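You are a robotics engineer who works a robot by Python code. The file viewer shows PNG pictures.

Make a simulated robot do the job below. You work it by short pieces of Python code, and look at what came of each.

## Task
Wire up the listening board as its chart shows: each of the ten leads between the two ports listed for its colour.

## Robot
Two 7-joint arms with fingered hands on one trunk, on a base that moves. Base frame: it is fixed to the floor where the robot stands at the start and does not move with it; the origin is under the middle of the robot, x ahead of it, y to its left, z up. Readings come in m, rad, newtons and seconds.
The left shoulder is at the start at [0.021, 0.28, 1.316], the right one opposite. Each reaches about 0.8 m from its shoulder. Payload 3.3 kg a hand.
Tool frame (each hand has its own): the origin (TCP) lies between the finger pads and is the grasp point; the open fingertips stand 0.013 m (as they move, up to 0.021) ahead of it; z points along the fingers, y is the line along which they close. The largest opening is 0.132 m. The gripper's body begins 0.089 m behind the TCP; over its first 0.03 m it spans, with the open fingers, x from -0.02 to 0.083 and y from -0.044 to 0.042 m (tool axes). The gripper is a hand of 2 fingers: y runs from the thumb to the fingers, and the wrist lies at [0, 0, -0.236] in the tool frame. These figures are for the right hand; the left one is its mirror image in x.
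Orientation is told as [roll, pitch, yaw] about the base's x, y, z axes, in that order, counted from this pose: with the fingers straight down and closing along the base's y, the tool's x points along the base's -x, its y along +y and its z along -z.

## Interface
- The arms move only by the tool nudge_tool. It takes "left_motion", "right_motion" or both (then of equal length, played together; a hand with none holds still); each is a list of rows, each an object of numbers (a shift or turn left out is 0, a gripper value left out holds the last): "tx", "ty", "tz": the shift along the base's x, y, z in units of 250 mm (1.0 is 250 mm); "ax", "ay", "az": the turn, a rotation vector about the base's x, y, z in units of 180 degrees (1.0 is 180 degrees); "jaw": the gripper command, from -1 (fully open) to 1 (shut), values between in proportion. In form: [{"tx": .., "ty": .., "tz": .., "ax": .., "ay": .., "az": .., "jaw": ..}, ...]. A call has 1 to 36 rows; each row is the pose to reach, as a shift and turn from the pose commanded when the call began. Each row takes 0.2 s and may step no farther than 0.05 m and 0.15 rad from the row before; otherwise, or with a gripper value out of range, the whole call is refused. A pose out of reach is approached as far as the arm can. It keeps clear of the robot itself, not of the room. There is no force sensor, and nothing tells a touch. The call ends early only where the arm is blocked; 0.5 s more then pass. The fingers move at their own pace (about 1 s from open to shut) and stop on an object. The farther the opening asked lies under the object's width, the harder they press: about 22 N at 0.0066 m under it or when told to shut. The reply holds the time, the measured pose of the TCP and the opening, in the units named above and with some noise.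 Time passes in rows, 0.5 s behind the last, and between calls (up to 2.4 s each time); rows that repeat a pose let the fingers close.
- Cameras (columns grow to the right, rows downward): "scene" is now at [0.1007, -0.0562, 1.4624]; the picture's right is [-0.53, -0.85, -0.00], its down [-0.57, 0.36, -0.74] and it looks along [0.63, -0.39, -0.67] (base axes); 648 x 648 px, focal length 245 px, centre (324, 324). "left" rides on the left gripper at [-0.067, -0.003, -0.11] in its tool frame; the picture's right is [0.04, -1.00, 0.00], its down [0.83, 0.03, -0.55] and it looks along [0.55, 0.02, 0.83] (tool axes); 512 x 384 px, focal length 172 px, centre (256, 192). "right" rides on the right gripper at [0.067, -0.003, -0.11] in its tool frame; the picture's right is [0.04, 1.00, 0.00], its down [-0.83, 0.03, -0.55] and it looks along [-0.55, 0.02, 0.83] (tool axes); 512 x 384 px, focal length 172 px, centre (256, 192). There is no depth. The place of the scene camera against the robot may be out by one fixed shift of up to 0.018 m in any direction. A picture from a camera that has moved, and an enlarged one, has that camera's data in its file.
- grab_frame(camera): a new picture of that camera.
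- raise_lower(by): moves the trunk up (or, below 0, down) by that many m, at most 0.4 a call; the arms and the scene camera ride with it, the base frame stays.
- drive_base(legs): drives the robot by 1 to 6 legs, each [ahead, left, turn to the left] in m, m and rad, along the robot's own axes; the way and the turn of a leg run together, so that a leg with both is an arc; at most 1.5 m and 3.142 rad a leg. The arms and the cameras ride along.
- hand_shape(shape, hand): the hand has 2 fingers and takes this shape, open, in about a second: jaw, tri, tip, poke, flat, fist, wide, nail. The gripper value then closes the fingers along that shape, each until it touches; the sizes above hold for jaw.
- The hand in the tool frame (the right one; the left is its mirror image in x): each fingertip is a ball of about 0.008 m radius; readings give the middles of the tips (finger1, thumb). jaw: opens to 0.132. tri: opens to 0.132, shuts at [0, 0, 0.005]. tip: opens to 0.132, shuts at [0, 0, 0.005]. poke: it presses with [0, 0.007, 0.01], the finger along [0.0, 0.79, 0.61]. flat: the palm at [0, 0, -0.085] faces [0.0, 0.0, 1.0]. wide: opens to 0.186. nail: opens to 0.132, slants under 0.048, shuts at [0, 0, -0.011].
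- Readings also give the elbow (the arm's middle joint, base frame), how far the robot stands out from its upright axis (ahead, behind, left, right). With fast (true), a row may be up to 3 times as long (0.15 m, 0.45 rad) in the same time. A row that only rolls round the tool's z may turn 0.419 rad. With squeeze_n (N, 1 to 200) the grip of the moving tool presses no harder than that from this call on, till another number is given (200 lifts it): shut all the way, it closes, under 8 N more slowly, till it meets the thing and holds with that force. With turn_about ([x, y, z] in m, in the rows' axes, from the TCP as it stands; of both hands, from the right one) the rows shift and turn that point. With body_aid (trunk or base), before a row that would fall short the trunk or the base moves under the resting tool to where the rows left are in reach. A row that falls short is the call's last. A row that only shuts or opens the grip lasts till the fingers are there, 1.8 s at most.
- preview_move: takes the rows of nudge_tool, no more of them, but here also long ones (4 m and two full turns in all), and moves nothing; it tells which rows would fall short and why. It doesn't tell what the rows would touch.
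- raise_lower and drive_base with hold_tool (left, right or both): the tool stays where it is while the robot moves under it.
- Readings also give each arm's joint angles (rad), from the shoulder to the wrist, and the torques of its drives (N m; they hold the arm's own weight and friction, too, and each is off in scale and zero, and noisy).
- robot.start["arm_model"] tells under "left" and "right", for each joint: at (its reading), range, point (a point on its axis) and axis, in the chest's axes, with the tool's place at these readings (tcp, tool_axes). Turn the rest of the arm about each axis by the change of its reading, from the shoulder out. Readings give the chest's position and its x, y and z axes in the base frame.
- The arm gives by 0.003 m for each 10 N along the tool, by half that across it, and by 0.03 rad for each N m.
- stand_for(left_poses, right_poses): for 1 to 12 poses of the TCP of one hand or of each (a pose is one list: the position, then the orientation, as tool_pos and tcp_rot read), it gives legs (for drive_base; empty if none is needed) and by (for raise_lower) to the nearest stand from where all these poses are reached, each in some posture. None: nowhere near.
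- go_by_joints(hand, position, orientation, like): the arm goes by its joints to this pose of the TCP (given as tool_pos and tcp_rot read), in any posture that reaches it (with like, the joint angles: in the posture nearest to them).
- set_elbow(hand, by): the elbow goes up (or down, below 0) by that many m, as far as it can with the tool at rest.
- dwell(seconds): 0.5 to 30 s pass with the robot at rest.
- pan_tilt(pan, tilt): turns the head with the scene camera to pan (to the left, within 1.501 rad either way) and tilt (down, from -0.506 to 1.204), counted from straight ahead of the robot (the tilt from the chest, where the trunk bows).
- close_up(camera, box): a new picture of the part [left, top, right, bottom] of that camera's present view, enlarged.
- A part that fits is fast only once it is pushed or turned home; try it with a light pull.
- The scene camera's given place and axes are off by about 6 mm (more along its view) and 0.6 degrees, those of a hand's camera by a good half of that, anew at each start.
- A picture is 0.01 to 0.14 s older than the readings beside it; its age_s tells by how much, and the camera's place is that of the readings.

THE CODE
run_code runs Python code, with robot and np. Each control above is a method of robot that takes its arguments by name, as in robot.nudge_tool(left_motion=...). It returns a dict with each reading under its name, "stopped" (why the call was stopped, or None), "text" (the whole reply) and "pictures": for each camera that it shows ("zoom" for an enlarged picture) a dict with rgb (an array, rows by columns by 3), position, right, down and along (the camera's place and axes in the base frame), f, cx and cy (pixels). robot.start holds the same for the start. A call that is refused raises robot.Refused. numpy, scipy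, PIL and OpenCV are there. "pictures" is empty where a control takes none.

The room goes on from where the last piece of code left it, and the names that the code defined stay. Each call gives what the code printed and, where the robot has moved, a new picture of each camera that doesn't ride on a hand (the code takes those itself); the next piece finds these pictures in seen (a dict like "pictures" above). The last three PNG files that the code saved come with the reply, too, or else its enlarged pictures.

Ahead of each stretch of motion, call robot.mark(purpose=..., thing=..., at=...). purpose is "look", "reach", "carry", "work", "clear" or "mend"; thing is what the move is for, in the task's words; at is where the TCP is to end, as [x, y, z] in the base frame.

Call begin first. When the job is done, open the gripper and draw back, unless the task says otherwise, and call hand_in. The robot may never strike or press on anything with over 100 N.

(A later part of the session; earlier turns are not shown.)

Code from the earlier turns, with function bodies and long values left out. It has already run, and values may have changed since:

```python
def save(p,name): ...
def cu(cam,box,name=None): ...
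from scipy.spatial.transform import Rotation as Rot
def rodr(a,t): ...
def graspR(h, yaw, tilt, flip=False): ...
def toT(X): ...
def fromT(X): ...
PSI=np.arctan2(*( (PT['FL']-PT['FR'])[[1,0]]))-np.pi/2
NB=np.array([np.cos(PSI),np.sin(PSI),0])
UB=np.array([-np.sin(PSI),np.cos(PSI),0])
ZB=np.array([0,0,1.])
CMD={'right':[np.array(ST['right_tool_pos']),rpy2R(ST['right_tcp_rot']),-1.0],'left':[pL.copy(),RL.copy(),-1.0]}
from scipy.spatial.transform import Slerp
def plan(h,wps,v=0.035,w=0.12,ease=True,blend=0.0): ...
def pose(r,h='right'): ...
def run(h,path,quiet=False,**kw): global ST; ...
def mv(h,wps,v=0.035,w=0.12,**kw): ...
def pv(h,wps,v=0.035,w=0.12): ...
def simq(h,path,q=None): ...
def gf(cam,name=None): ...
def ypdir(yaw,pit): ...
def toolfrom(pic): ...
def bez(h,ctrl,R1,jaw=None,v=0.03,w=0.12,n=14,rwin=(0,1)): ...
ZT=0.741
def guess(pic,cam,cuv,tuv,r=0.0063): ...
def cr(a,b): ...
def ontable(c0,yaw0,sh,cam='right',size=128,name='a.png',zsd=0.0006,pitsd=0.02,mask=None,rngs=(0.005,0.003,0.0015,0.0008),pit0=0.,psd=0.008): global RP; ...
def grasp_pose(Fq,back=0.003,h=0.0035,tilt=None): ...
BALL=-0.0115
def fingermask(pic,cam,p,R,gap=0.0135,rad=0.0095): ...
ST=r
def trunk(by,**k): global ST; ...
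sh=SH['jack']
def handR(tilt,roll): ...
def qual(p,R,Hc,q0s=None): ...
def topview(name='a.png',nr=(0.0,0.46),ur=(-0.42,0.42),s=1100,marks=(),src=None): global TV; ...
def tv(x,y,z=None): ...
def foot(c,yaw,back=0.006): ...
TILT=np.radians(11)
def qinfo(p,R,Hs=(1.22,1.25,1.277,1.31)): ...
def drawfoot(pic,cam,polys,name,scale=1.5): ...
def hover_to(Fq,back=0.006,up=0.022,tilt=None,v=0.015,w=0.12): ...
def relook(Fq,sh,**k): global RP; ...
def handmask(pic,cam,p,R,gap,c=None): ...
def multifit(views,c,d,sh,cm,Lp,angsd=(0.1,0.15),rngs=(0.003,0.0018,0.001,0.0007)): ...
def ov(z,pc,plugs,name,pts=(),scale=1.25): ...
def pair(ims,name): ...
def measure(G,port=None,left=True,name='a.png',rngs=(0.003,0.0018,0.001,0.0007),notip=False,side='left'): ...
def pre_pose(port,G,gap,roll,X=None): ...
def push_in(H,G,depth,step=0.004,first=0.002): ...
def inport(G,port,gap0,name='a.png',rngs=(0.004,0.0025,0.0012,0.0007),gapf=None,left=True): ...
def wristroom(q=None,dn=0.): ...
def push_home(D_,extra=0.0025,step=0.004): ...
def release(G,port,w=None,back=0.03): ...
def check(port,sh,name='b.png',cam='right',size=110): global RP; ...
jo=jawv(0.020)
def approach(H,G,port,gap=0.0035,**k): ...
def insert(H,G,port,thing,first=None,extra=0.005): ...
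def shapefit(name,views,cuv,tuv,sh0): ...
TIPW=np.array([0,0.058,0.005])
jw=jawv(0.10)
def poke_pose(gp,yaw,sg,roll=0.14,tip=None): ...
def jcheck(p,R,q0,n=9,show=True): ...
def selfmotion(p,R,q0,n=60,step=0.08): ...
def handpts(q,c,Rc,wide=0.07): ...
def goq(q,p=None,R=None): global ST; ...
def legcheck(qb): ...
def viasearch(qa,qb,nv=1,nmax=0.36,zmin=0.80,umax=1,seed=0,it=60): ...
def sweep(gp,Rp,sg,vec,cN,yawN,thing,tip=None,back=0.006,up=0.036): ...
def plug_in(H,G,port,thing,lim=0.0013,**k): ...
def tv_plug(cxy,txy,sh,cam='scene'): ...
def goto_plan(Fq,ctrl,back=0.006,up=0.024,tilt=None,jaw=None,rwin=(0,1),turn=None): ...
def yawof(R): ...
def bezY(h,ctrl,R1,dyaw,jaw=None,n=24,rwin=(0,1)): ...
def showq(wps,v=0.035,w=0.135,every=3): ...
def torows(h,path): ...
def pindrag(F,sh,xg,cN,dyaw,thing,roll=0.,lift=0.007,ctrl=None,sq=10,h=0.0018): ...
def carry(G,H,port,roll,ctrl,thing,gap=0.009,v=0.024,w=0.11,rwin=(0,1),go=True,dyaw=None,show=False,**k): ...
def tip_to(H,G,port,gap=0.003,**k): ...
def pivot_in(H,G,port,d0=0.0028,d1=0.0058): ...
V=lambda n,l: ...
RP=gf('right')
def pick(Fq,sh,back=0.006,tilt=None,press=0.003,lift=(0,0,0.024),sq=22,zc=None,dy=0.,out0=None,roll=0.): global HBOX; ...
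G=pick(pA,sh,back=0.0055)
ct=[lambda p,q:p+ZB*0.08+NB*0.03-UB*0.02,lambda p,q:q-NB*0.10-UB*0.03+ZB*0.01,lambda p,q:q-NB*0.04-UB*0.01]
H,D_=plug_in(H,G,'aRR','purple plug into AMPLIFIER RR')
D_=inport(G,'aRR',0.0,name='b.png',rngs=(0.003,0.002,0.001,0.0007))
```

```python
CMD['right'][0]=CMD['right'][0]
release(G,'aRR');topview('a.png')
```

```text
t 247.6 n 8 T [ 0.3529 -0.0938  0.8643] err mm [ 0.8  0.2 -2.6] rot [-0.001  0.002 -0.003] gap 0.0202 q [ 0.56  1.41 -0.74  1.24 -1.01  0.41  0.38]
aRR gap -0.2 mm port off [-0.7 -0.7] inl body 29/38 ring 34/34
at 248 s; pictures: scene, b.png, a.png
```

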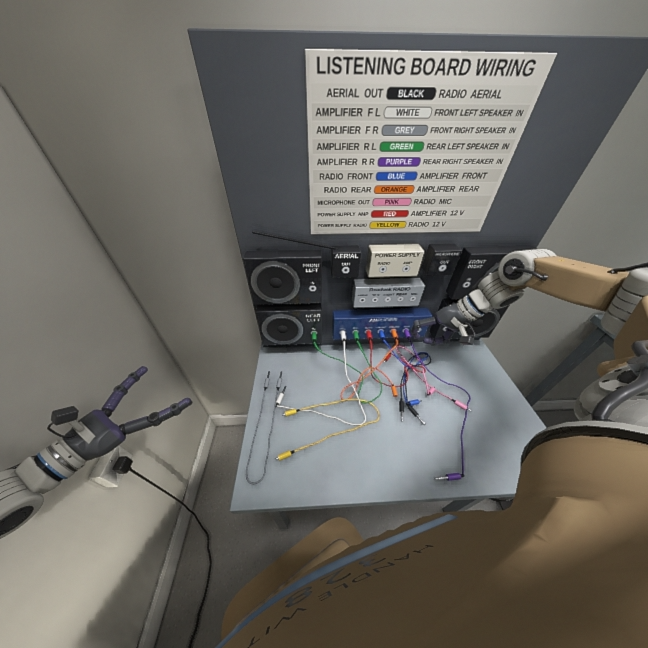

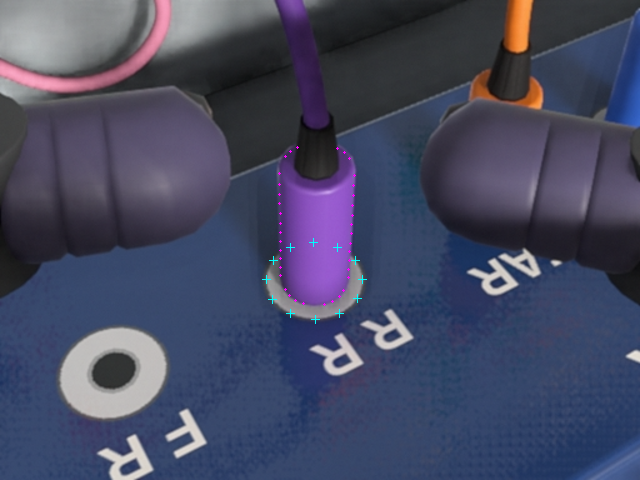

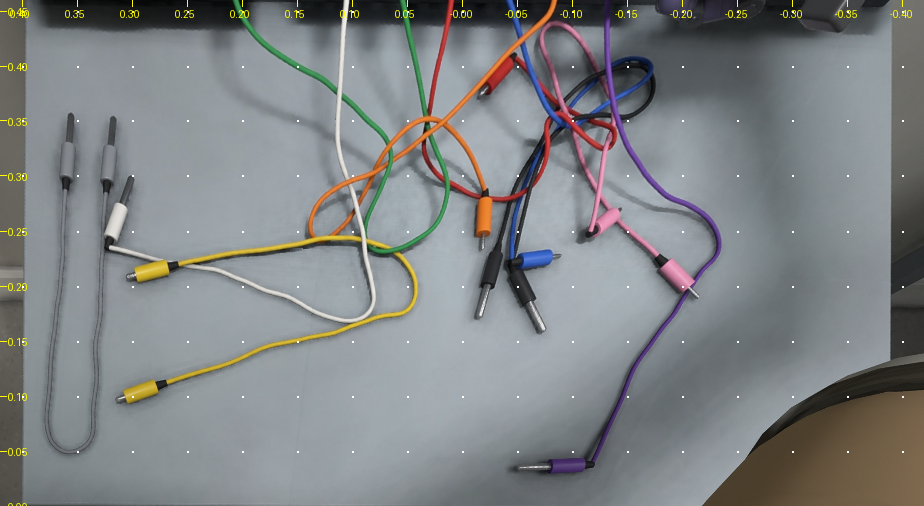

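```python
topview('a.png',nr=(0.16,0.42),ur=(0.18,0.44),s=3000)
g0=ontable(fromT((0.311,0.359,ZT+0.0063)),PSI-0.09,sh,cam='scene',size=60,name=None,zsd=0.0003,rngs=(0.004,0.002,0.001),psd=0.004)
g1=ontable(fromT((0.308,0.321,ZT+0.0063)),PSI-0.09,sh,cam='scene',size=60,name=None,zsd=0.0003,rngs=(0.004,0.002,0.001),psd=0.004)
w0=ontable(fromT((0.258,0.313,ZT+0.0063)),PSI-0.3,sh,cam='scene',size=60,name=None,zsd=0.0003,rngs=(0.004,0.002,0.001),psd=0.004)
qinfo(*grasp_pose(g0),Hs=(1.15,1.19,1.226,1.25))
print(toT(pose(ST,'left')[0]),toT(np.array(ST['left_elbow'])))
```

```text
plug T [0.3104 0.3585 0.7474] yaw-board -0.092 pit 0.061 inl 37 50 53
plug T [0.3079 0.3212 0.7473] yaw-board -0.111 pit 0.053 inl 41 51 53
plug T [0.2564 0.3144 0.7473] yaw-board -0.347 pit 0.049 inl 51 53 53
1.15 [ 1.04 -0.17 -0.4   0.48 -0.5  -1.36 -0.11] 0.23
1.19 [ 1.07 -0.27 -0.33  0.2  -0.   -1.16 -0.57] -0.02
1.226 [ 1.04 -0.28 -0.35  0.13 -0.   -1.06 -0.55] -0.19
1.25 [ 0.99 -0.27 -0.37  0.15 -0.   -1.03 -0.55] -0.31
[0.1793 0.5285 0.941 ] [-0.2499  0.6088  0.99  ]
at 248 s; pictures: a.png
```

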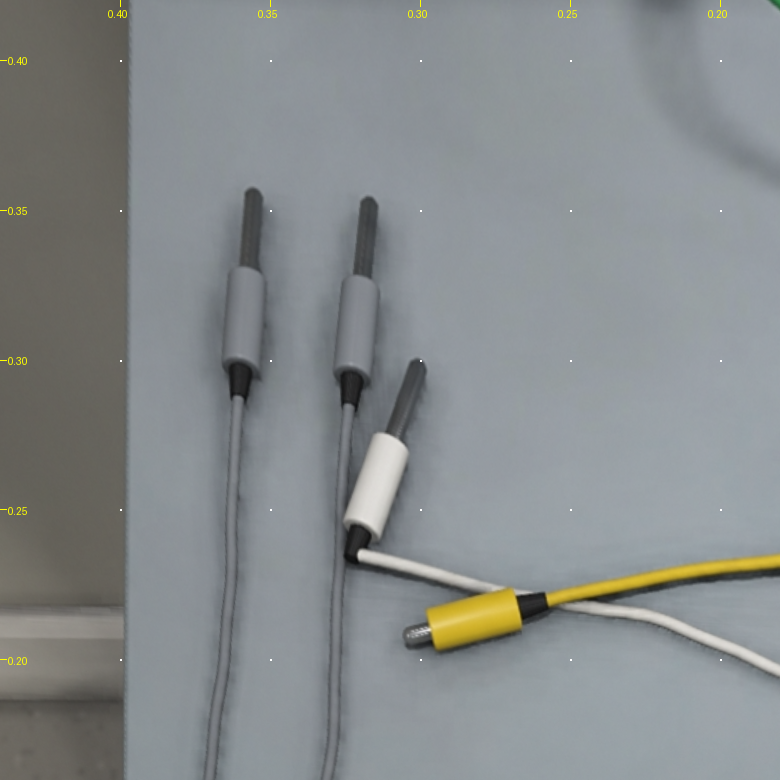

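```python
def poke_pose(gp,yaw,sg,roll=0.14,tip=None,tilt=None):
    tip=TIPW if tip is None else tip
    R=rodr(ypdir(yaw,0),-sg*roll)@graspR('right',yaw,TILT if tilt is None else tilt);return gp-R@(tip*[1,sg,1]),R
yw=g1['yaw'];dA=ypdir(yw,0);side=-cr(ZB,dA);gp=g1['c']-side*0.0185-dA*0.003;gp[2]=ZT+0.0092
for tl in (0.3,0.45):
    pp,Rp=poke_pose(gp,yw,+1,roll=0.03,tilt=tl);hov=pp+ZB*0.024;p0=CMD['right'][0]
    wps=bez('right',[p0-NB*0.13+ZB*0.0,fromT((0.22,0.1,0.87)),hov+ZB*0.06-NB*0.04,hov],Rp,jaw=jw,rwin=(0.1,1))
    tcp,Rg=grasp_pose(dict(c=g1['c']+side*0.055,yaw=yw-0.2))
    w2=wps+[(pp,Rp,jw),(pp+side*0.06,Rp,jw),(tcp+ZB*0.03,Rg,jw),(tcp,Rg,jw)]
    showq(w2);print(pv('right',w2,v=0.035,w=0.135))
```

```text
0 [ 0.336 -0.091  0.867] [ 0.43  1.49 -0.74  1.37 -0.86  0.43  0.49] 0.0000 max n 0.351 min z 0.830
3 [ 0.263 -0.028  0.866] [ 0.24  1.66 -0.75  1.97 -0.6   0.04  0.88] 0.0000 max n 0.276 min z 0.836
6 [0.244 0.07  0.859] [ 0.59  1.19 -0.71  2.12 -1.26 -0.43  1.22] 0.0000 max n 0.253 min z 0.837
9 [0.25  0.17  0.844] [ 1.14  0.78 -1.3   1.9  -1.41 -0.57  1.59] 0.0000 max n 0.256 min z 0.830
12 [0.276 0.261 0.812] [ 1.31  0.31 -1.59  1.3  -1.32 -0.5   1.55] 0.0000 max n 0.283 min z 0.807
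15 [0.295 0.251 0.757] [ 1.2   0.18 -1.58  0.94 -1.22 -0.55  1.31] 0.0000 max n 0.303 min z 0.755
18 [0.301 0.267 0.756] [ 1.2   0.04 -1.45  0.53 -1.21 -0.46  1.21] 0.0000 max n 0.322 min z 0.756
19 [0.301 0.267 0.74 ] [ 1.16 -0.   -1.41  0.41 -1.14 -0.47  1.1 ] 0.0000 max n 0.322 min z 0.740
every row is in reach
right fingertips at the last pose, as now bent (base frame): [[0.706, -0.186, 0.75], [0.681, -0.215, 0.751]]
0 [ 0.336 -0.091  0.867] [ 0.43  1.49 -0.74  1.37 -0.86  0.43  0.49] 0.0000 max n 0.352 min z 0.830
3 [ 0.264 -0.03   0.866] [ 0.23  1.68 -0.77  1.99 -0.54  0.01  0.88] 0.0000 max n 0.274 min z 0.836
6 [0.244 0.067 0.859] [ 0.54  1.21 -0.7   2.17 -1.21 -0.51  1.22] 0.0000 max n 0.247 min z 0.837
9 [0.249 0.166 0.845] [ 1.14  0.78 -1.36  1.98 -1.41 -0.68  1.67] 0.0000 max n 0.253 min z 0.830
12 [0.274 0.257 0.814] [ 1.3   0.31 -1.64  1.42 -1.35 -0.65  1.69] 0.0000 max n 0.280 min z 0.809
15 [0.295 0.257 0.756] [ 1.16  0.16 -1.62  1.02 -1.2  -0.74  1.41] 0.0000 max n 0.303 min z 0.754
18 [0.298 0.257 0.766] [ 1.18  0.15 -1.42  0.8  -1.27 -0.59  1.32] 0.0000 max n 0.317 min z 0.766
20 [0.301 0.267 0.74 ] [ 1.15  0.01 -1.34  0.41 -1.13 -0.54  1.07] 0.0000 max n 0.322 min z 0.740
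every row is in reach
right fingertips at the last pose, as now bent (base frame): [[0.706, -0.186, 0.75], [0.681, -0.215, 0.751]]
at 248 s; pictures: scene
```

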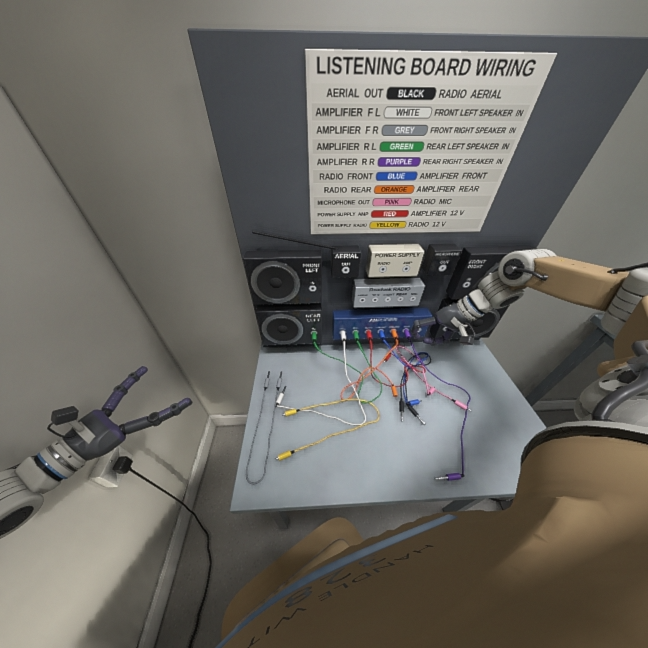

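```python
pp,Rp=poke_pose(gp,yw,+1,roll=0.03,tilt=0.3);hov=pp+ZB*0.024;p0=CMD['right'][0]
wps=bez('right',[p0-NB*0.12+ZB*0.0,fromT((0.25,0.1,0.87)),hov+ZB*0.06-NB*0.02,hov],Rp,jaw=jw,rwin=(0.1,1))
robot.mark(purpose='reach',thing='grey plug',at=pp.tolist())
r=mv('right',wps,v=0.03,w=0.135)
g1=relook(g1,sh);save(RP,'b.png')
```

```text
t 252.0 n 17 T [0.2979 0.2818 0.7809] err mm [-1.1 -0.4  0.2] rot [0.    0.003 0.005] gap 0.0995 q [ 1.33  0.08 -1.77  0.88 -1.23 -0.36  1.42]
plug T [0.3066 0.3204 0.749 ] yaw-board -0.090 pit 0.002 inl 38 39 42
at 252 s; pictures: scene, a.png, b.png
```

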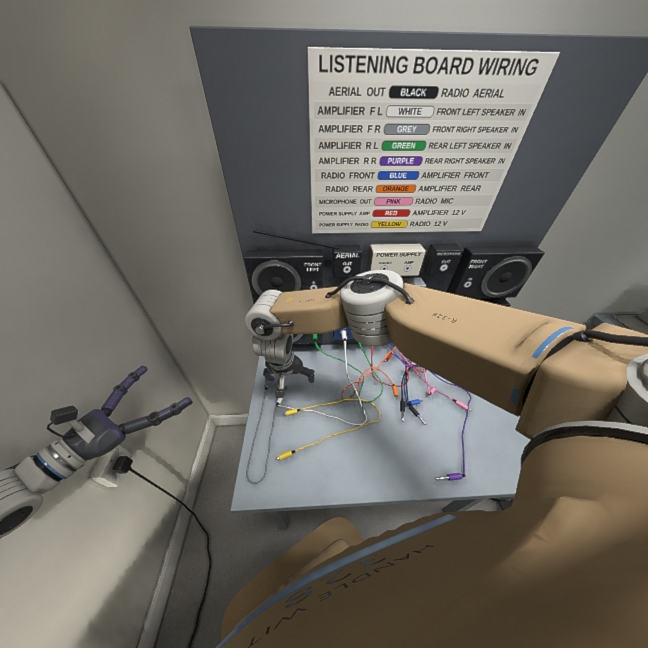

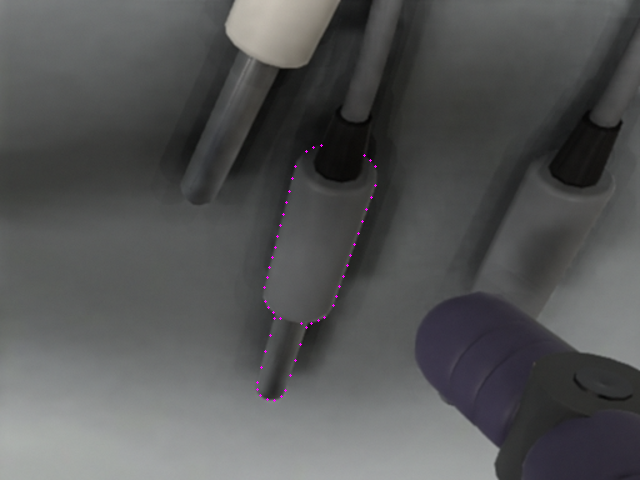

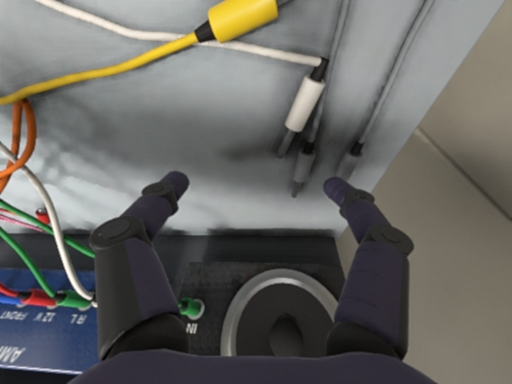

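```python
yw=g1['yaw'];dA=ypdir(yw,0);side=-cr(ZB,dA);gp=g1['c']-side*0.0185-dA*0.004;gp[2]=ZT+0.0092
vec=-UB*0.07+NB*0.003;cN=g1['c']-UB*0.065+NB*0.002;cN[2]=ZT+0.0063
r=sweep(gp,Rp,+1,vec,cN,yw-0.25,'grey plug')
RP=gf('right');save(RP,'b.png');save(cu('right',[156,90,356,240]),'a.png')
```

```text
t 256.7 n 21 T [0.2999 0.2587 0.7724] err mm [ 0.7 -0.8  0.3] rot [ 0.001  0.005 -0.001] gap 0.0195 q [ 1.31  0.12 -1.7   0.78 -1.24 -0.27  1.51]
at 257 s; pictures: scene, b.png, a.png
```

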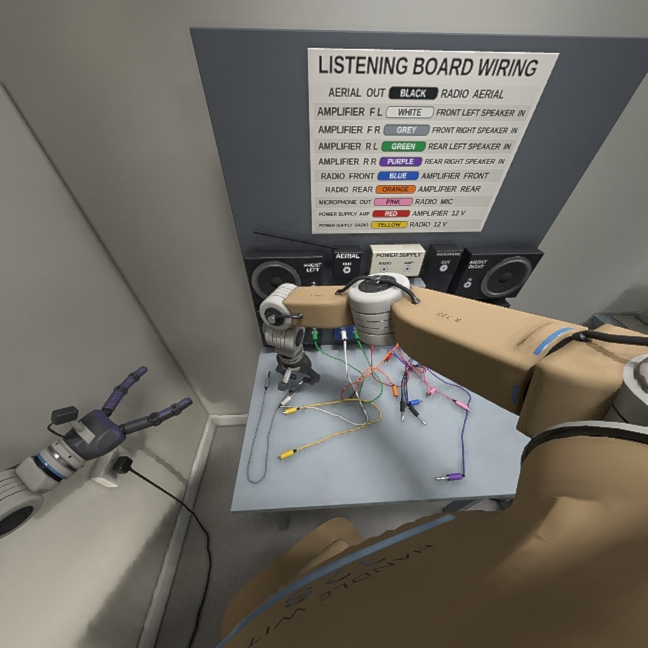

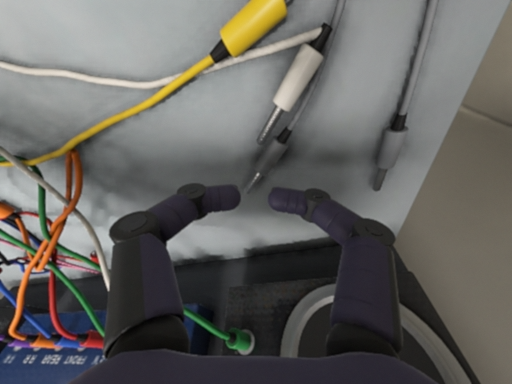

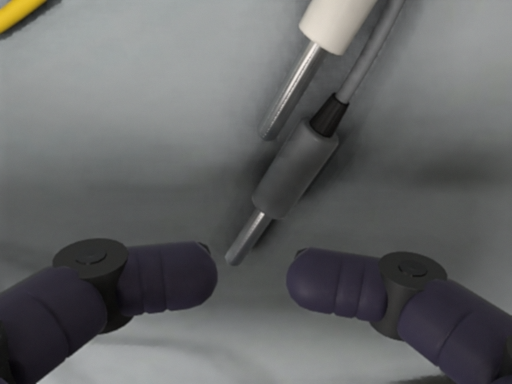

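```python
g=guess(RP,'right',(272,157),(247,193));g1=ontable(g[0],g[1],sh,name='a.png')
g=guess(RP,'right',(298,78),(260,143));w0=ontable(g[0],g[1],sh,name=None)
dA=ypdir(g1['yaw'],0);tipw=w0['c']+w0['d']*(sh[1]/2+sh[3]-0.003)-g1['c'];print('white tip in grey frame',tipw@dA*1000,tipw@cr(ZB,dA)*1000)
drawfoot(RP,'right',[foot(g1['c'],g1['yaw'])],'b.png',2)
wps,tcp,Rg=goto_plan(g1,[],up=0.022);showq(wps+[(tcp,Rg)]);print(pv('right',wps+[(tcp-ZB*0.004,Rg)]))
```

```text
plug T [0.2893 0.2723 0.7489] yaw-board -0.782 pit 0.009 inl 40 49 53
plug T [0.2466 0.298  0.7474] yaw-board -0.781 pit -0.005 inl 39 41 53
white tip in grey frame -7.778459567556573 -12.171013056509398
0 [0.297 0.262 0.77 ] [ 1.28  0.08 -1.66  0.69 -1.25 -0.3   1.52] 0.0000 max n 0.325 min z 0.770
3 [0.284 0.277 0.756] [ 1.19 -0.15 -1.05  0.09 -1.09 -0.76  1.26] 0.0000 max n 0.334 min z 0.756
4 [0.287 0.275 0.739] [ 1.08 -0.08 -0.82  0.25 -0.97 -0.99  1.1 ] 0.0000 max n 0.336 min z 0.739
every row is in reach
right fingertips at the last pose, as now bent (base frame): [[0.697, -0.182, 0.748], [0.667, -0.194, 0.747]]
at 257 s; pictures: scene, a.png, b.png
```

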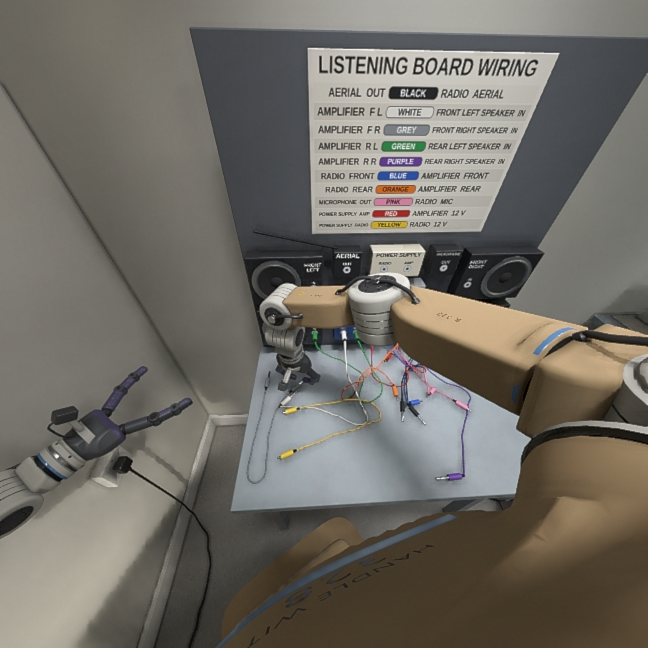

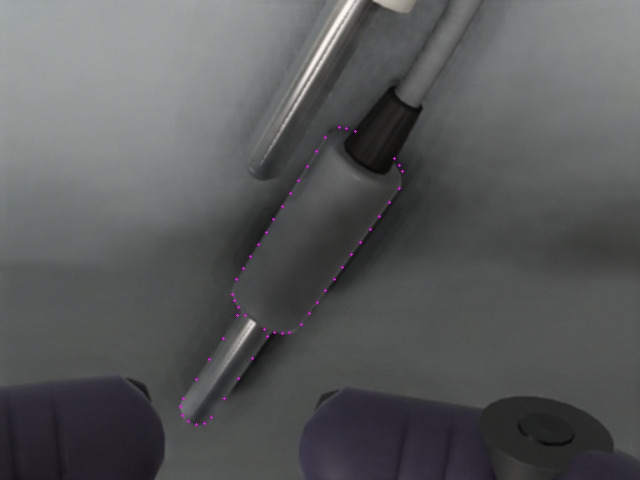

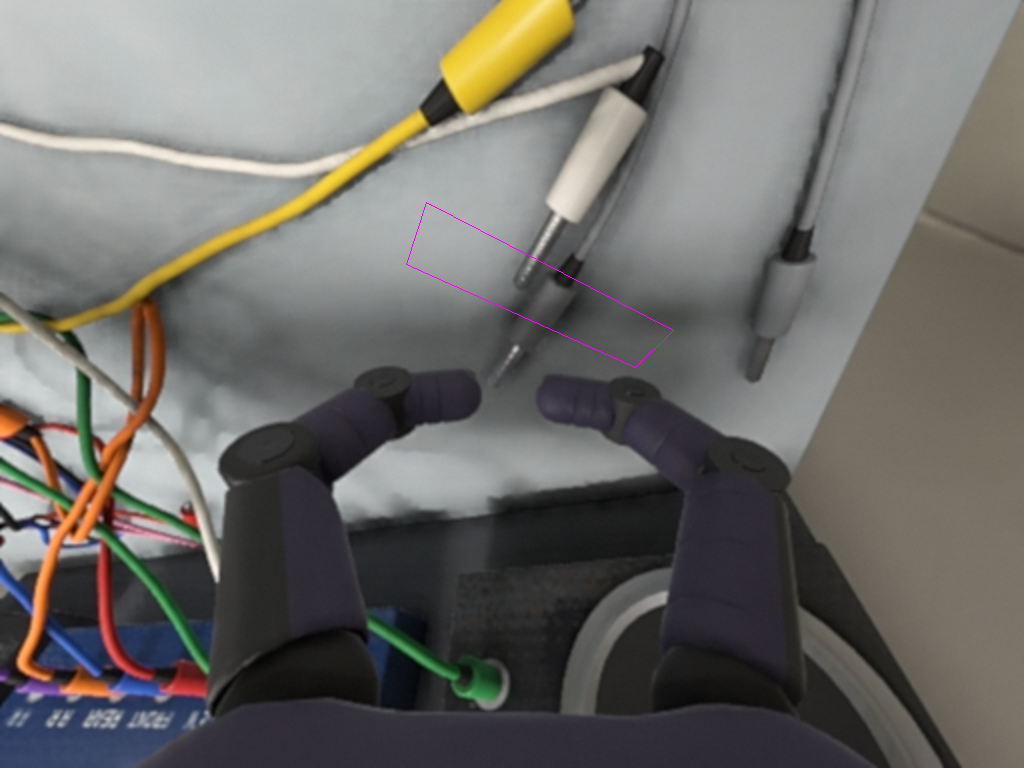

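```python
robot.mark(purpose='reach',thing='grey plug',at=tcp.tolist())
r=trunk(-0.03,hold_tool='right')
RP=gf('right')
r=hover_to(g1,back=-0.0045)
g1=relook(g1,sh);drawfoot(RP,'right',[foot(g1['c'],g1['yaw'],back=-0.0045)],'b.png',2)
```

```text
trunk [0.1853, -0.0428, 1.1965] err [ 0.9 -1.   0.3] t 257.8
t 259.4 n 5 T [0.2926 0.2724 0.7566] err mm [ 2.3 -0.1 -2.4] rot [-0.004  0.002 -0.004] gap 0.0188 q [ 1.33 -0.13 -1.69  0.3  -1.33 -0.19  1.74]
plug T [0.2892 0.274  0.7492] yaw-board -0.782 pit -0.005 inl 44 46 53
at 259 s; pictures: scene, a.png, b.png
```

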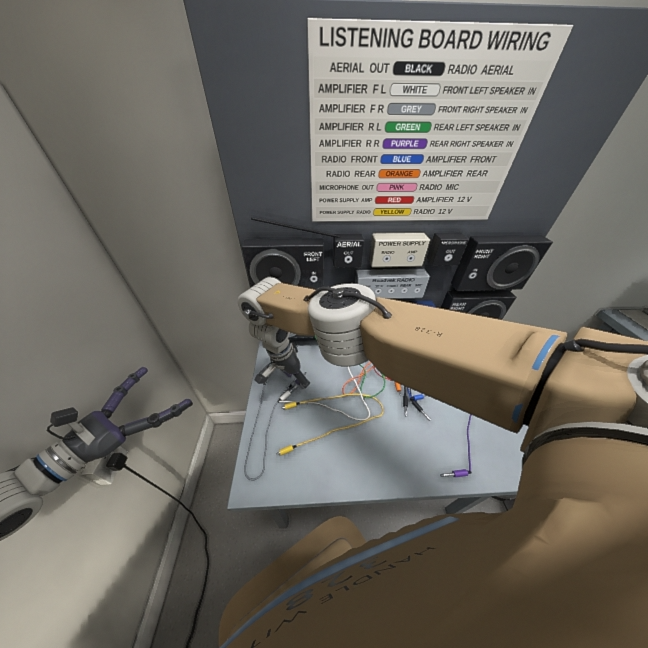

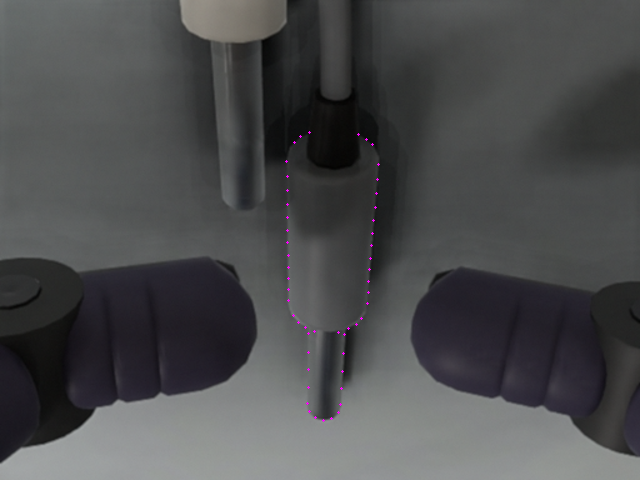

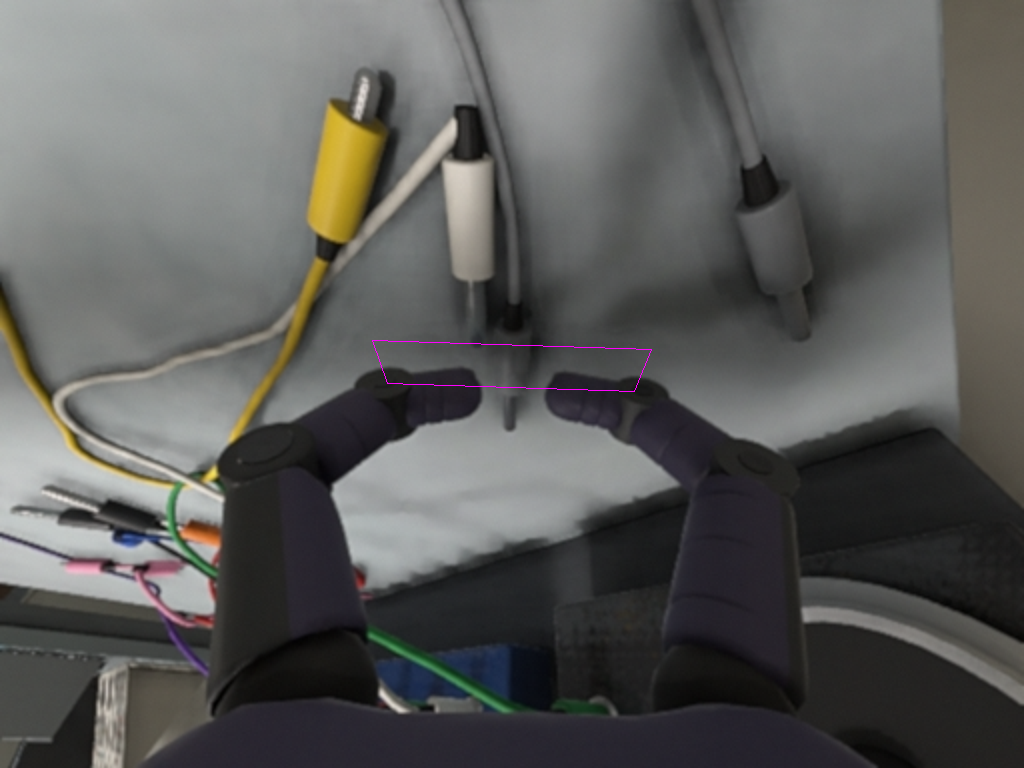

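```python
def shift_plug(F,sh,xg,cN,dyaw,thing,roll=0.,sq=10,back=0.0055,go=True,v=0.008,w=0.09):
    """pinch the body xg ahead of its centre, slide the plug to centre cN turning by dyaw, open and move over the proper grip place"""
    c=F['c'].copy();c[2]=ZT+sh[0]+0.0005;d=ypdir(F['yaw'],0);Rg=rodr(d,roll)@graspR('right',F['yaw'],TILT)
    g=c+d*xg+ZB*(0.0015+abs(roll)*0.018);err=toolfrom(RP)[0]-CMD['right'][0];pd=g-Rg[:,2]*BALL-err-ZB*0.0005;j=CMD['right'][2]
    yN=F['yaw']+dyaw;dN=ypdir(yN,0);RN=graspR('right',yN,TILT);cc=np.array([cN[0],cN[1],c[2]]);pN=cc+dN*xg+ZB*0.003-RN[:,2]*BALL-err
    sv=list(CMD['right']);path=plan('right',[(pd-Rg[:,2]*0.008,Rg,j,0.010),(pd,Rg,j,0.0045)])+[(pd,Rg,1.0),(pd,Rg,1.0)]
    CMD['right']=[pd+ZB*0.001,Rg,1.0];p2=plan('right',bez('right',[pd+d*0.012+ZB*0.003,pN],RN,jaw=1.0),v,w);CMD['right']=sv
    hov=pN-dN*(xg+back)+ZB*0.010;p3=[(pN,RN,jo),(pN,RN,jo),((pN+hov)/2,RN,jo),(hov,RN,jo)]
    print(robot.preview_move(right_motion=torows('right',path+p2+p3))['text'].split('\n')[0])
    if not go:
        for q,e in simq('right',path+p2+p3)[::2]:print(np.round(q,2),round(e,4))
        return
    run('right',path,squeeze_n=sq);robot.mark(purpose='work',thing=thing+': draw it clear',at=pN.tolist());run('right',p2+p3)
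    robot.mark(purpose='reach',thing=thing,at=(hov-ZB*0.012).tolist());return dict(c=cc,yaw=yN)
cN=fromT((0.303,0.246,ZT))
shift_plug(g1,sh,0.0045,cN,0.5,'grey plug',roll=0.08,go=False)
```

```text
every row is in reach
[ 1.3   0.01 -1.57  0.56 -1.33 -0.35  1.83] 0.0
[ 1.23  0.08 -1.47  0.68 -1.29 -0.48  1.83] 0.0
[ 1.21  0.08 -1.39  0.66 -1.29 -0.55  1.77] 0.0
[ 1.19  0.09 -1.32  0.66 -1.3  -0.6   1.7 ] 0.0
[ 1.18  0.13 -1.3   0.7  -1.3  -0.61  1.52] 0.0
[ 1.18  0.17 -1.3   0.74 -1.3  -0.6   1.35] 0.0
[ 1.17  0.21 -1.31  0.78 -1.3  -0.58  1.23] 0.0
[ 1.17  0.21 -1.3   0.77 -1.3  -0.59  1.22] 0.0
[ 1.17  0.22 -1.28  0.86 -1.37 -0.62  1.3 ] 0.0
at 259 s; pictures: scene
```

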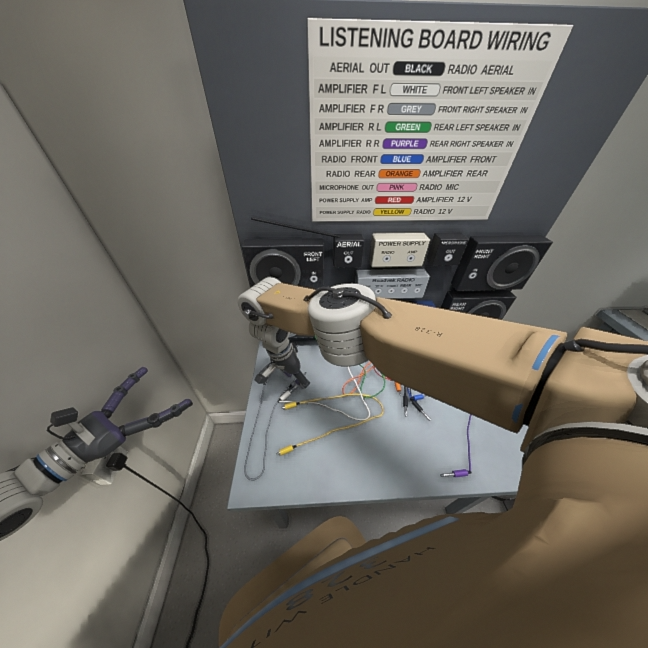

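```python
F=shift_plug(g1,sh,0.0045,cN,0.5,'grey plug',roll=0.08)
g1=relook(F,sh);drawfoot(RP,'right',[foot(g1['c'],g1['yaw'])],'b.png',2)
```

```text
every row is in reach
t 262.0 n 6 T [0.2947 0.2679 0.7406] err mm [ 0.2 -0.5  1. ] rot [-0.001  0.006  0.005] gap 0.0081 q [ 1.28  0.07 -1.62  0.7  -1.27 -0.36  1.9 ]
t 265.3 n 11 T [0.2997 0.2444 0.7509] err mm [-0.2 -1.   0.8] rot [-0.001 -0.003 -0.001] gap 0.0206 q [ 1.32  0.23 -1.69  0.97 -1.26 -0.31  1.53]
plug T [0.3048 0.2451 0.7477] yaw-board -0.399 pit 0.007 inl 6 18 53
at 265 s; pictures: scene, a.png, b.png
```

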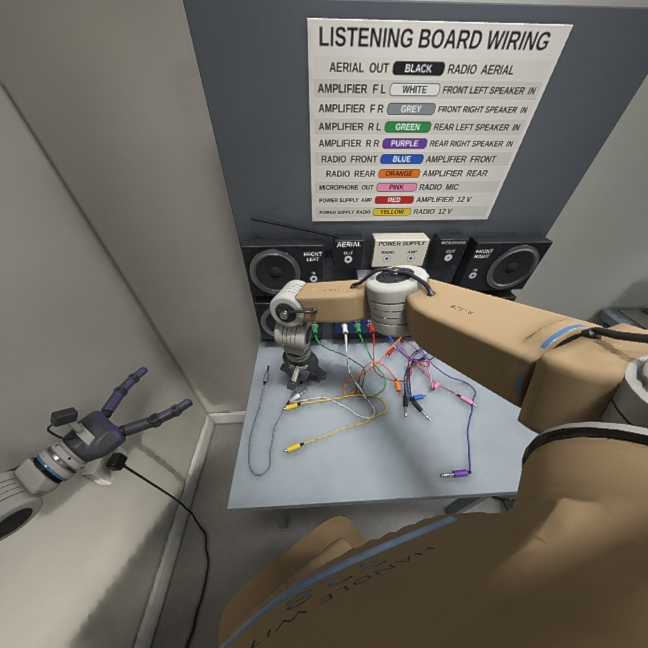

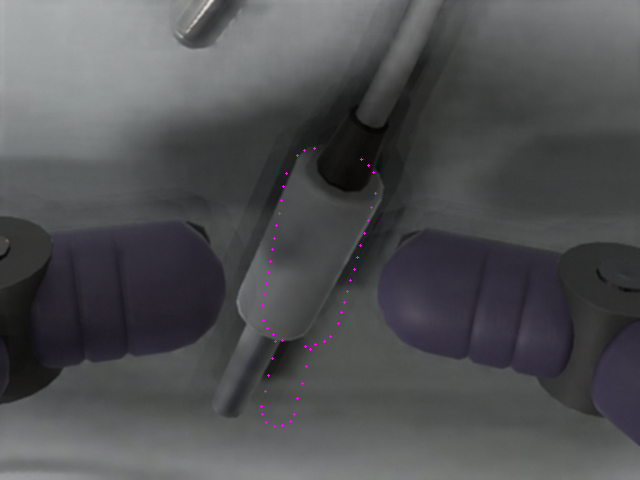

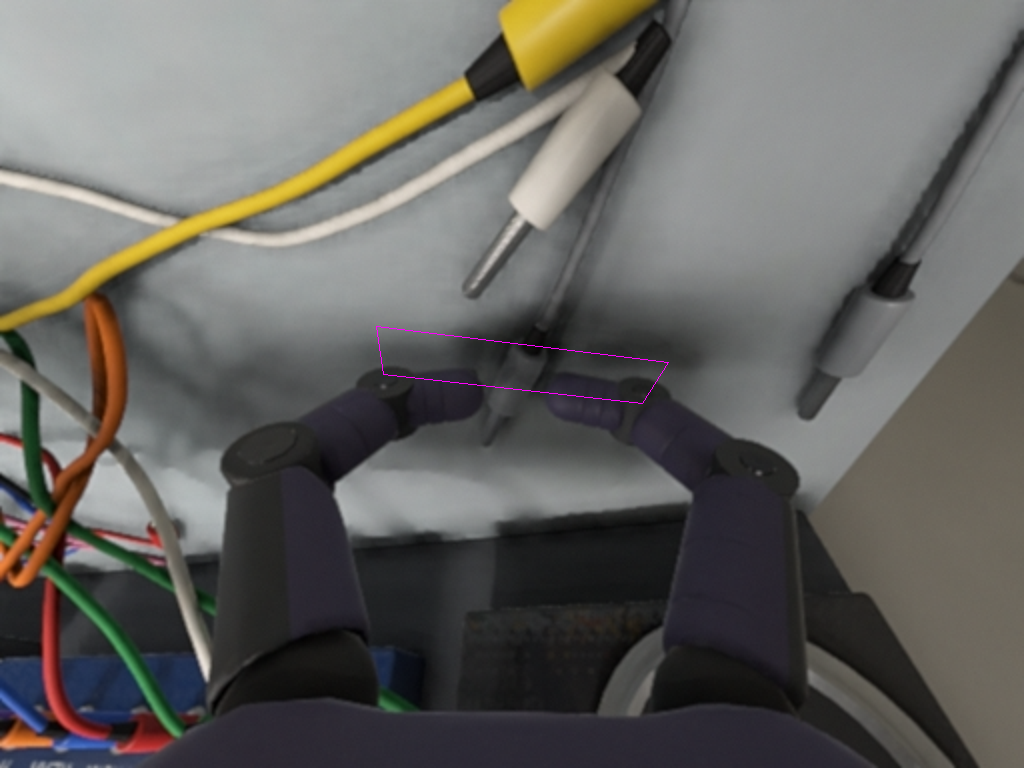

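```python
g=guess(g1['z'],'right',(312,245),(228,412));p,R=toolfrom(RP)
g1=ontable(g[0],g[1],sh,mask=lambda zz:fingermask(zz,'right',p,R,gap=0.018),zsd=0.0008,pitsd=0.01,rngs=(0.003,0.0015,0.0008))
drawfoot(RP,'right',[foot(g1['c'],g1['yaw'])],'b.png',2)
tcp,Rg=grasp_pose(g1,back=0.0055,h=0.0015);showq([(tcp,Rg)])
```

```text
plug T [0.3197 0.2499 0.7473] yaw-board -0.585 pit -0.000 inl 10 11 41
0 [0.305 0.247 0.746] [ 1.3   0.16 -1.66  0.8  -1.26 -0.31  1.52] 0.0000 max n 0.332 min z 0.746
2 [0.317 0.252 0.738] [ 1.27 -0.03 -1.6   0.31 -1.23 -0.27  1.42] 0.0000 max n 0.356 min z 0.738
at 265 s; pictures: a.png, b.png
```

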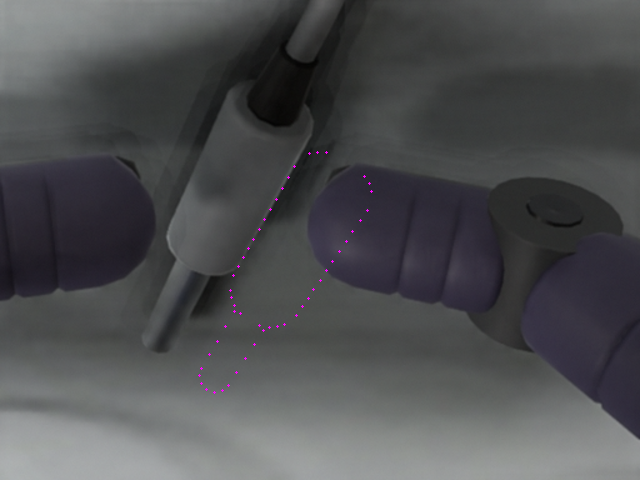

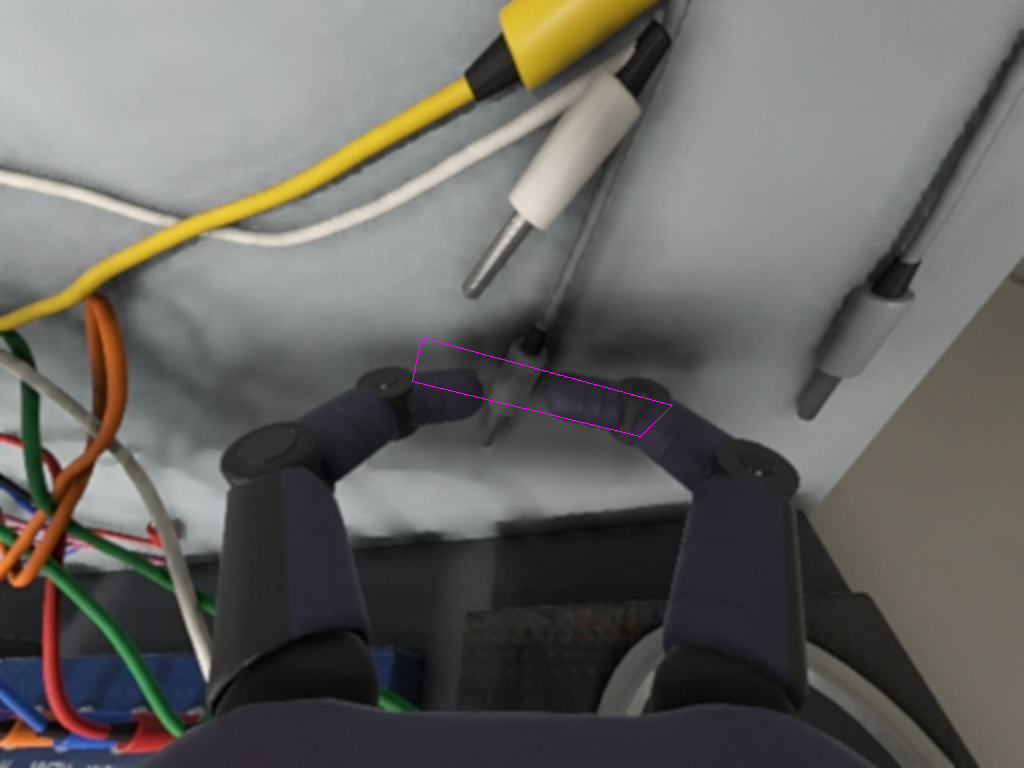

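```python
g=guess(RP,'right',(518/2,382/2),(487/2,443/2))
g1=ontable(g[0],g[1],sh,mask=lambda zz:fingermask(zz,'right',p,R,gap=0.018),zsd=0.0008,pitsd=0.01,rngs=(0.003,0.0015,0.0008))
tcp,Rg=grasp_pose(g1,back=0.0055,h=0.0015);showq([(tcp,Rg)])
```

```text
plug T [0.3026 0.2442 0.7489] yaw-board -0.582 pit -0.002 inl 46 49 53
0 [0.3   0.246 0.746] [ 1.3   0.18 -1.65  0.86 -1.27 -0.32  1.55] 0.0000 max n 0.326 min z 0.746
2 [0.3   0.246 0.739] [ 1.26  0.11 -1.56  0.67 -1.29 -0.37  1.62] 0.0000 max n 0.339 min z 0.739
at 265 s; pictures: a.png
```

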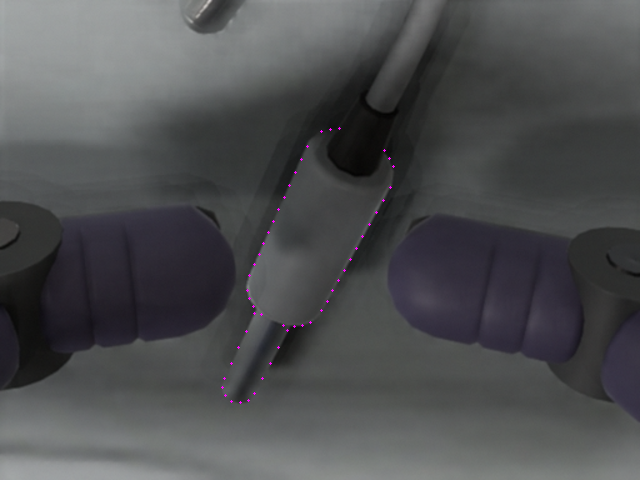

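```python
G=pick(g1,sh,back=0.0055)
H=measure(G,left=False,name='b.png')
```

```text
t 267.9 n 9 T [0.3    0.2465 0.735 ] err mm [ 0.2 -1.4  0.7] rot [-0.001  0.    -0.001] gap 0.011 q [ 1.28  0.1  -1.66  0.69 -1.28 -0.3   1.68]
t 269.1 n 4 T [0.3009 0.2471 0.7579] err mm [ 1.3 -1.2 -0.4] rot [-0.003 -0.001  0.001] gap 0.0088 q [ 1.32  0.14 -1.62  0.79 -1.35 -0.33  1.74]
out 2.0 along 7.9 y -0.7 tilt 9.8 yaw 0.1 inl ['35/37'] offs []
at 269 s; pictures: scene, c.png, b.png
```

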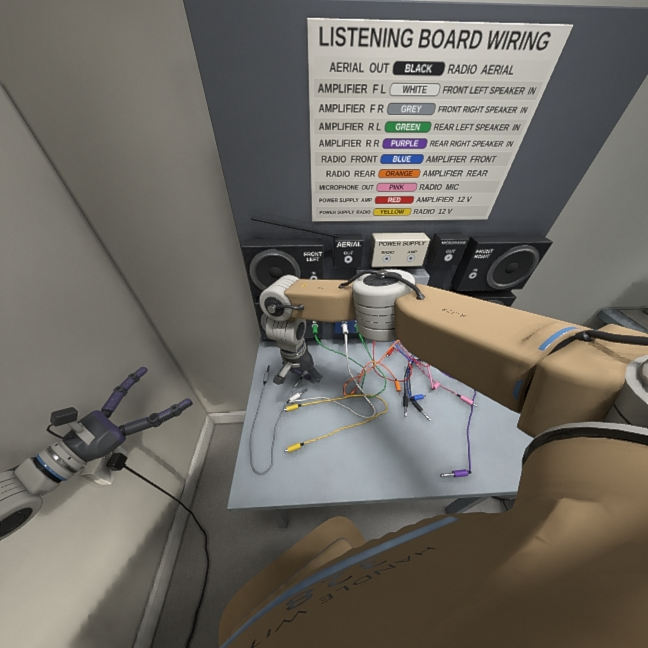

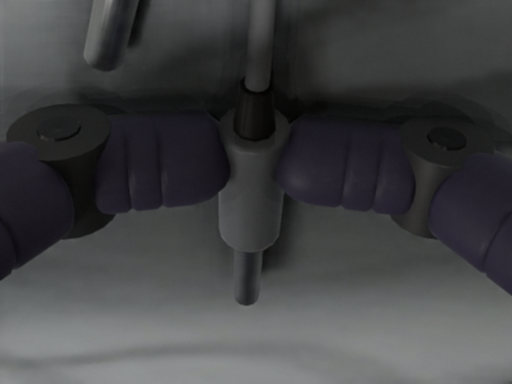

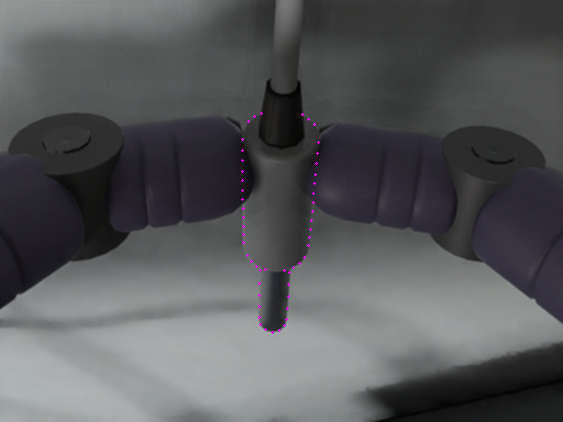

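```python
ct=[lambda p,q:fromT((0.25,0.27,0.95)),lambda p,q:fromT((0.20,0.10,0.99)),lambda p,q:fromT((0.22,-0.18,0.90)),lambda p,q:fromT((0.24,-0.34,0.85)),lambda p,q:q-NB*0.07-UB*0.04]
carry(G,H,'aFR',0.55,ct,'grey plug to AMPLIFIER FR',rwin=(0.05,0.8),v=0.03,show=True,go=False)
pi,Ri=pre_pose('aFR',G,-0.028,0.55);qinfo(pi,Ri,Hs=(1.196,1.226))
```

```text
0 [0.295 0.247 0.772] [ 1.33  0.17 -1.58  0.86 -1.39 -0.34  1.77] 0.0000 max n 0.334 min z 0.772
3 [0.27  0.229 0.853] [ 1.62  0.35 -1.79  1.45 -1.42 -0.13  2.15] 0.0000 max n 0.306 min z 0.850
6 [0.246 0.166 0.907] [ 1.82  0.66 -1.85  1.97 -1.38 -0.09  2.27] 0.0000 max n 0.277 min z 0.899
9 [0.234 0.08  0.923] [ 1.91  1.06 -1.86  2.27 -1.37 -0.11  2.11] 0.0000 max n 0.260 min z 0.910
12 [ 0.23  -0.008  0.92 ] [ 1.8   1.52 -1.69  2.33 -1.38 -0.09  1.65] 0.0000 max n 0.251 min z 0.903
15 [ 0.232 -0.095  0.906] [ 1.45  1.86 -1.49  2.15 -1.15  0.04  1.08] 0.0000 max n 0.249 min z 0.883
18 [ 0.249 -0.176  0.877] [ 1.16  1.92 -1.54  1.75 -0.82  0.37  0.6 ] 0.0000 max n 0.261 min z 0.848
21 [ 0.308 -0.166  0.84 ] [ 0.96  1.64 -1.48  1.3  -0.69  0.66  0.41] 0.0000 max n 0.324 min z 0.803
24 [ 0.36  -0.114  0.835] [ 0.98  1.42 -1.29  1.11 -0.91  0.56  0.35] 0.0000 max n 0.375 min z 0.798
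24 [ 0.36  -0.114  0.835] [ 0.98  1.42 -1.29  1.11 -0.91  0.56  0.35] 0.0000 max n 0.375 min z 0.798
every row is in reach
1.196 [ 1.28  1.2  -1.65  0.71 -0.98  0.73  0.23] 0.48
1.226 [ 1.19  1.15 -1.69  0.65 -0.85  0.79  0.28] 0.45
at 269 s; pictures: scene
```

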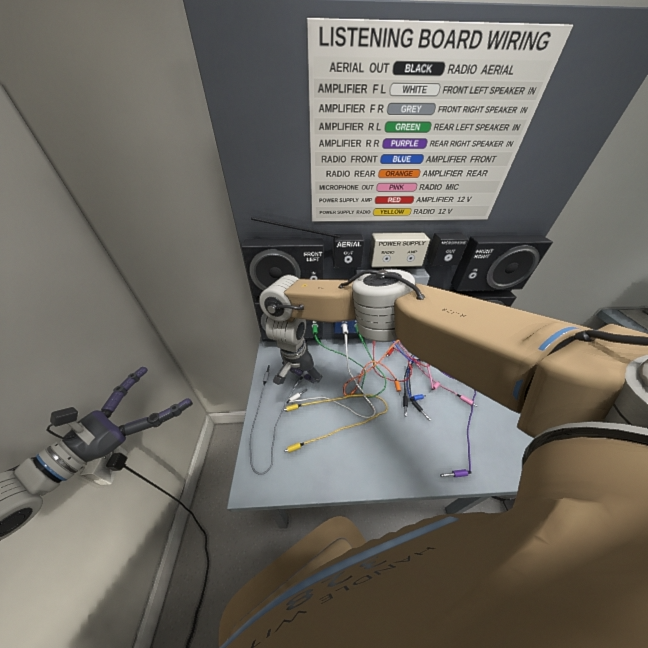

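```python
pi,Ri=pre_pose('aFR',G,0.009,0.55);p0,R0_,_=CMD['right']
Rm=Slerp([0,1],Rot.from_matrix([R0_,Ri]))(0.85).as_matrix();pm=fromT((0.275,-0.09,0.90))
wps=bez('right',[fromT((0.27,0.25,0.92)),fromT((0.24,0.10,0.93)),pm],Rm,rwin=(0.0,0.9))
showq(wps,0.028,0.11);txt=pv('right',wps,0.028,0.11);print(txt)
if 'every row' in txt:
    robot.mark(purpose='carry',thing='grey plug to AMPLIFIER FR',at=(pi+NB*0.037).tolist())
    r=mv('right',wps,v=0.028,w=0.11);topview('a.png');G['along'],G['out']=0.007,0.0025;H=measure(G,left=False,name='b.png')
```

```text
0 [0.297 0.247 0.772] [ 1.33  0.19 -1.58  0.88 -1.37 -0.35  1.76] 0.0000 max n 0.335 min z 0.771
3 [0.28  0.226 0.847] [ 1.52  0.47 -1.65  1.51 -1.42 -0.26  2.01] 0.0000 max n 0.311 min z 0.839
6 [0.265 0.164 0.896] [ 1.67  0.83 -1.7   1.98 -1.32 -0.21  1.99] 0.0000 max n 0.288 min z 0.879
9 [0.259 0.085 0.912] [ 1.65  1.26 -1.63  2.18 -1.22 -0.16  1.66] 0.0000 max n 0.275 min z 0.889
12 [0.263 0.004 0.911] [ 1.46  1.62 -1.49  2.12 -1.07  0.02  1.18] 0.0000 max n 0.274 min z 0.882
15 [ 0.273 -0.077  0.902] [ 1.22  1.78 -1.4   1.91 -0.93  0.24  0.83] 0.0000 max n 0.286 min z 0.870
16 [ 0.275 -0.09   0.9  ] [ 1.16  1.8  -1.36  1.87 -0.9   0.28  0.79] 0.0000 max n 0.288 min z 0.868
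every row is in reach
right fingertips at the last pose, as now bent (base frame): [[0.536, -0.517, 0.916], [0.526, -0.536, 0.905]]
t 273.7 n 17 T [ 0.2761 -0.089   0.8995] err mm [ 1.4  0.5 -0.5] rot [-0.002 -0.    -0.001] gap 0.0068 q [ 1.8   1.8  -1.82  1.87 -1.12  0.2   0.75]
out 2.6 along 7.4 y -0.1 tilt 6.9 yaw -0.6 inl ['35/38'] offs []
at 274 s; pictures: scene, a.png, b.png
```

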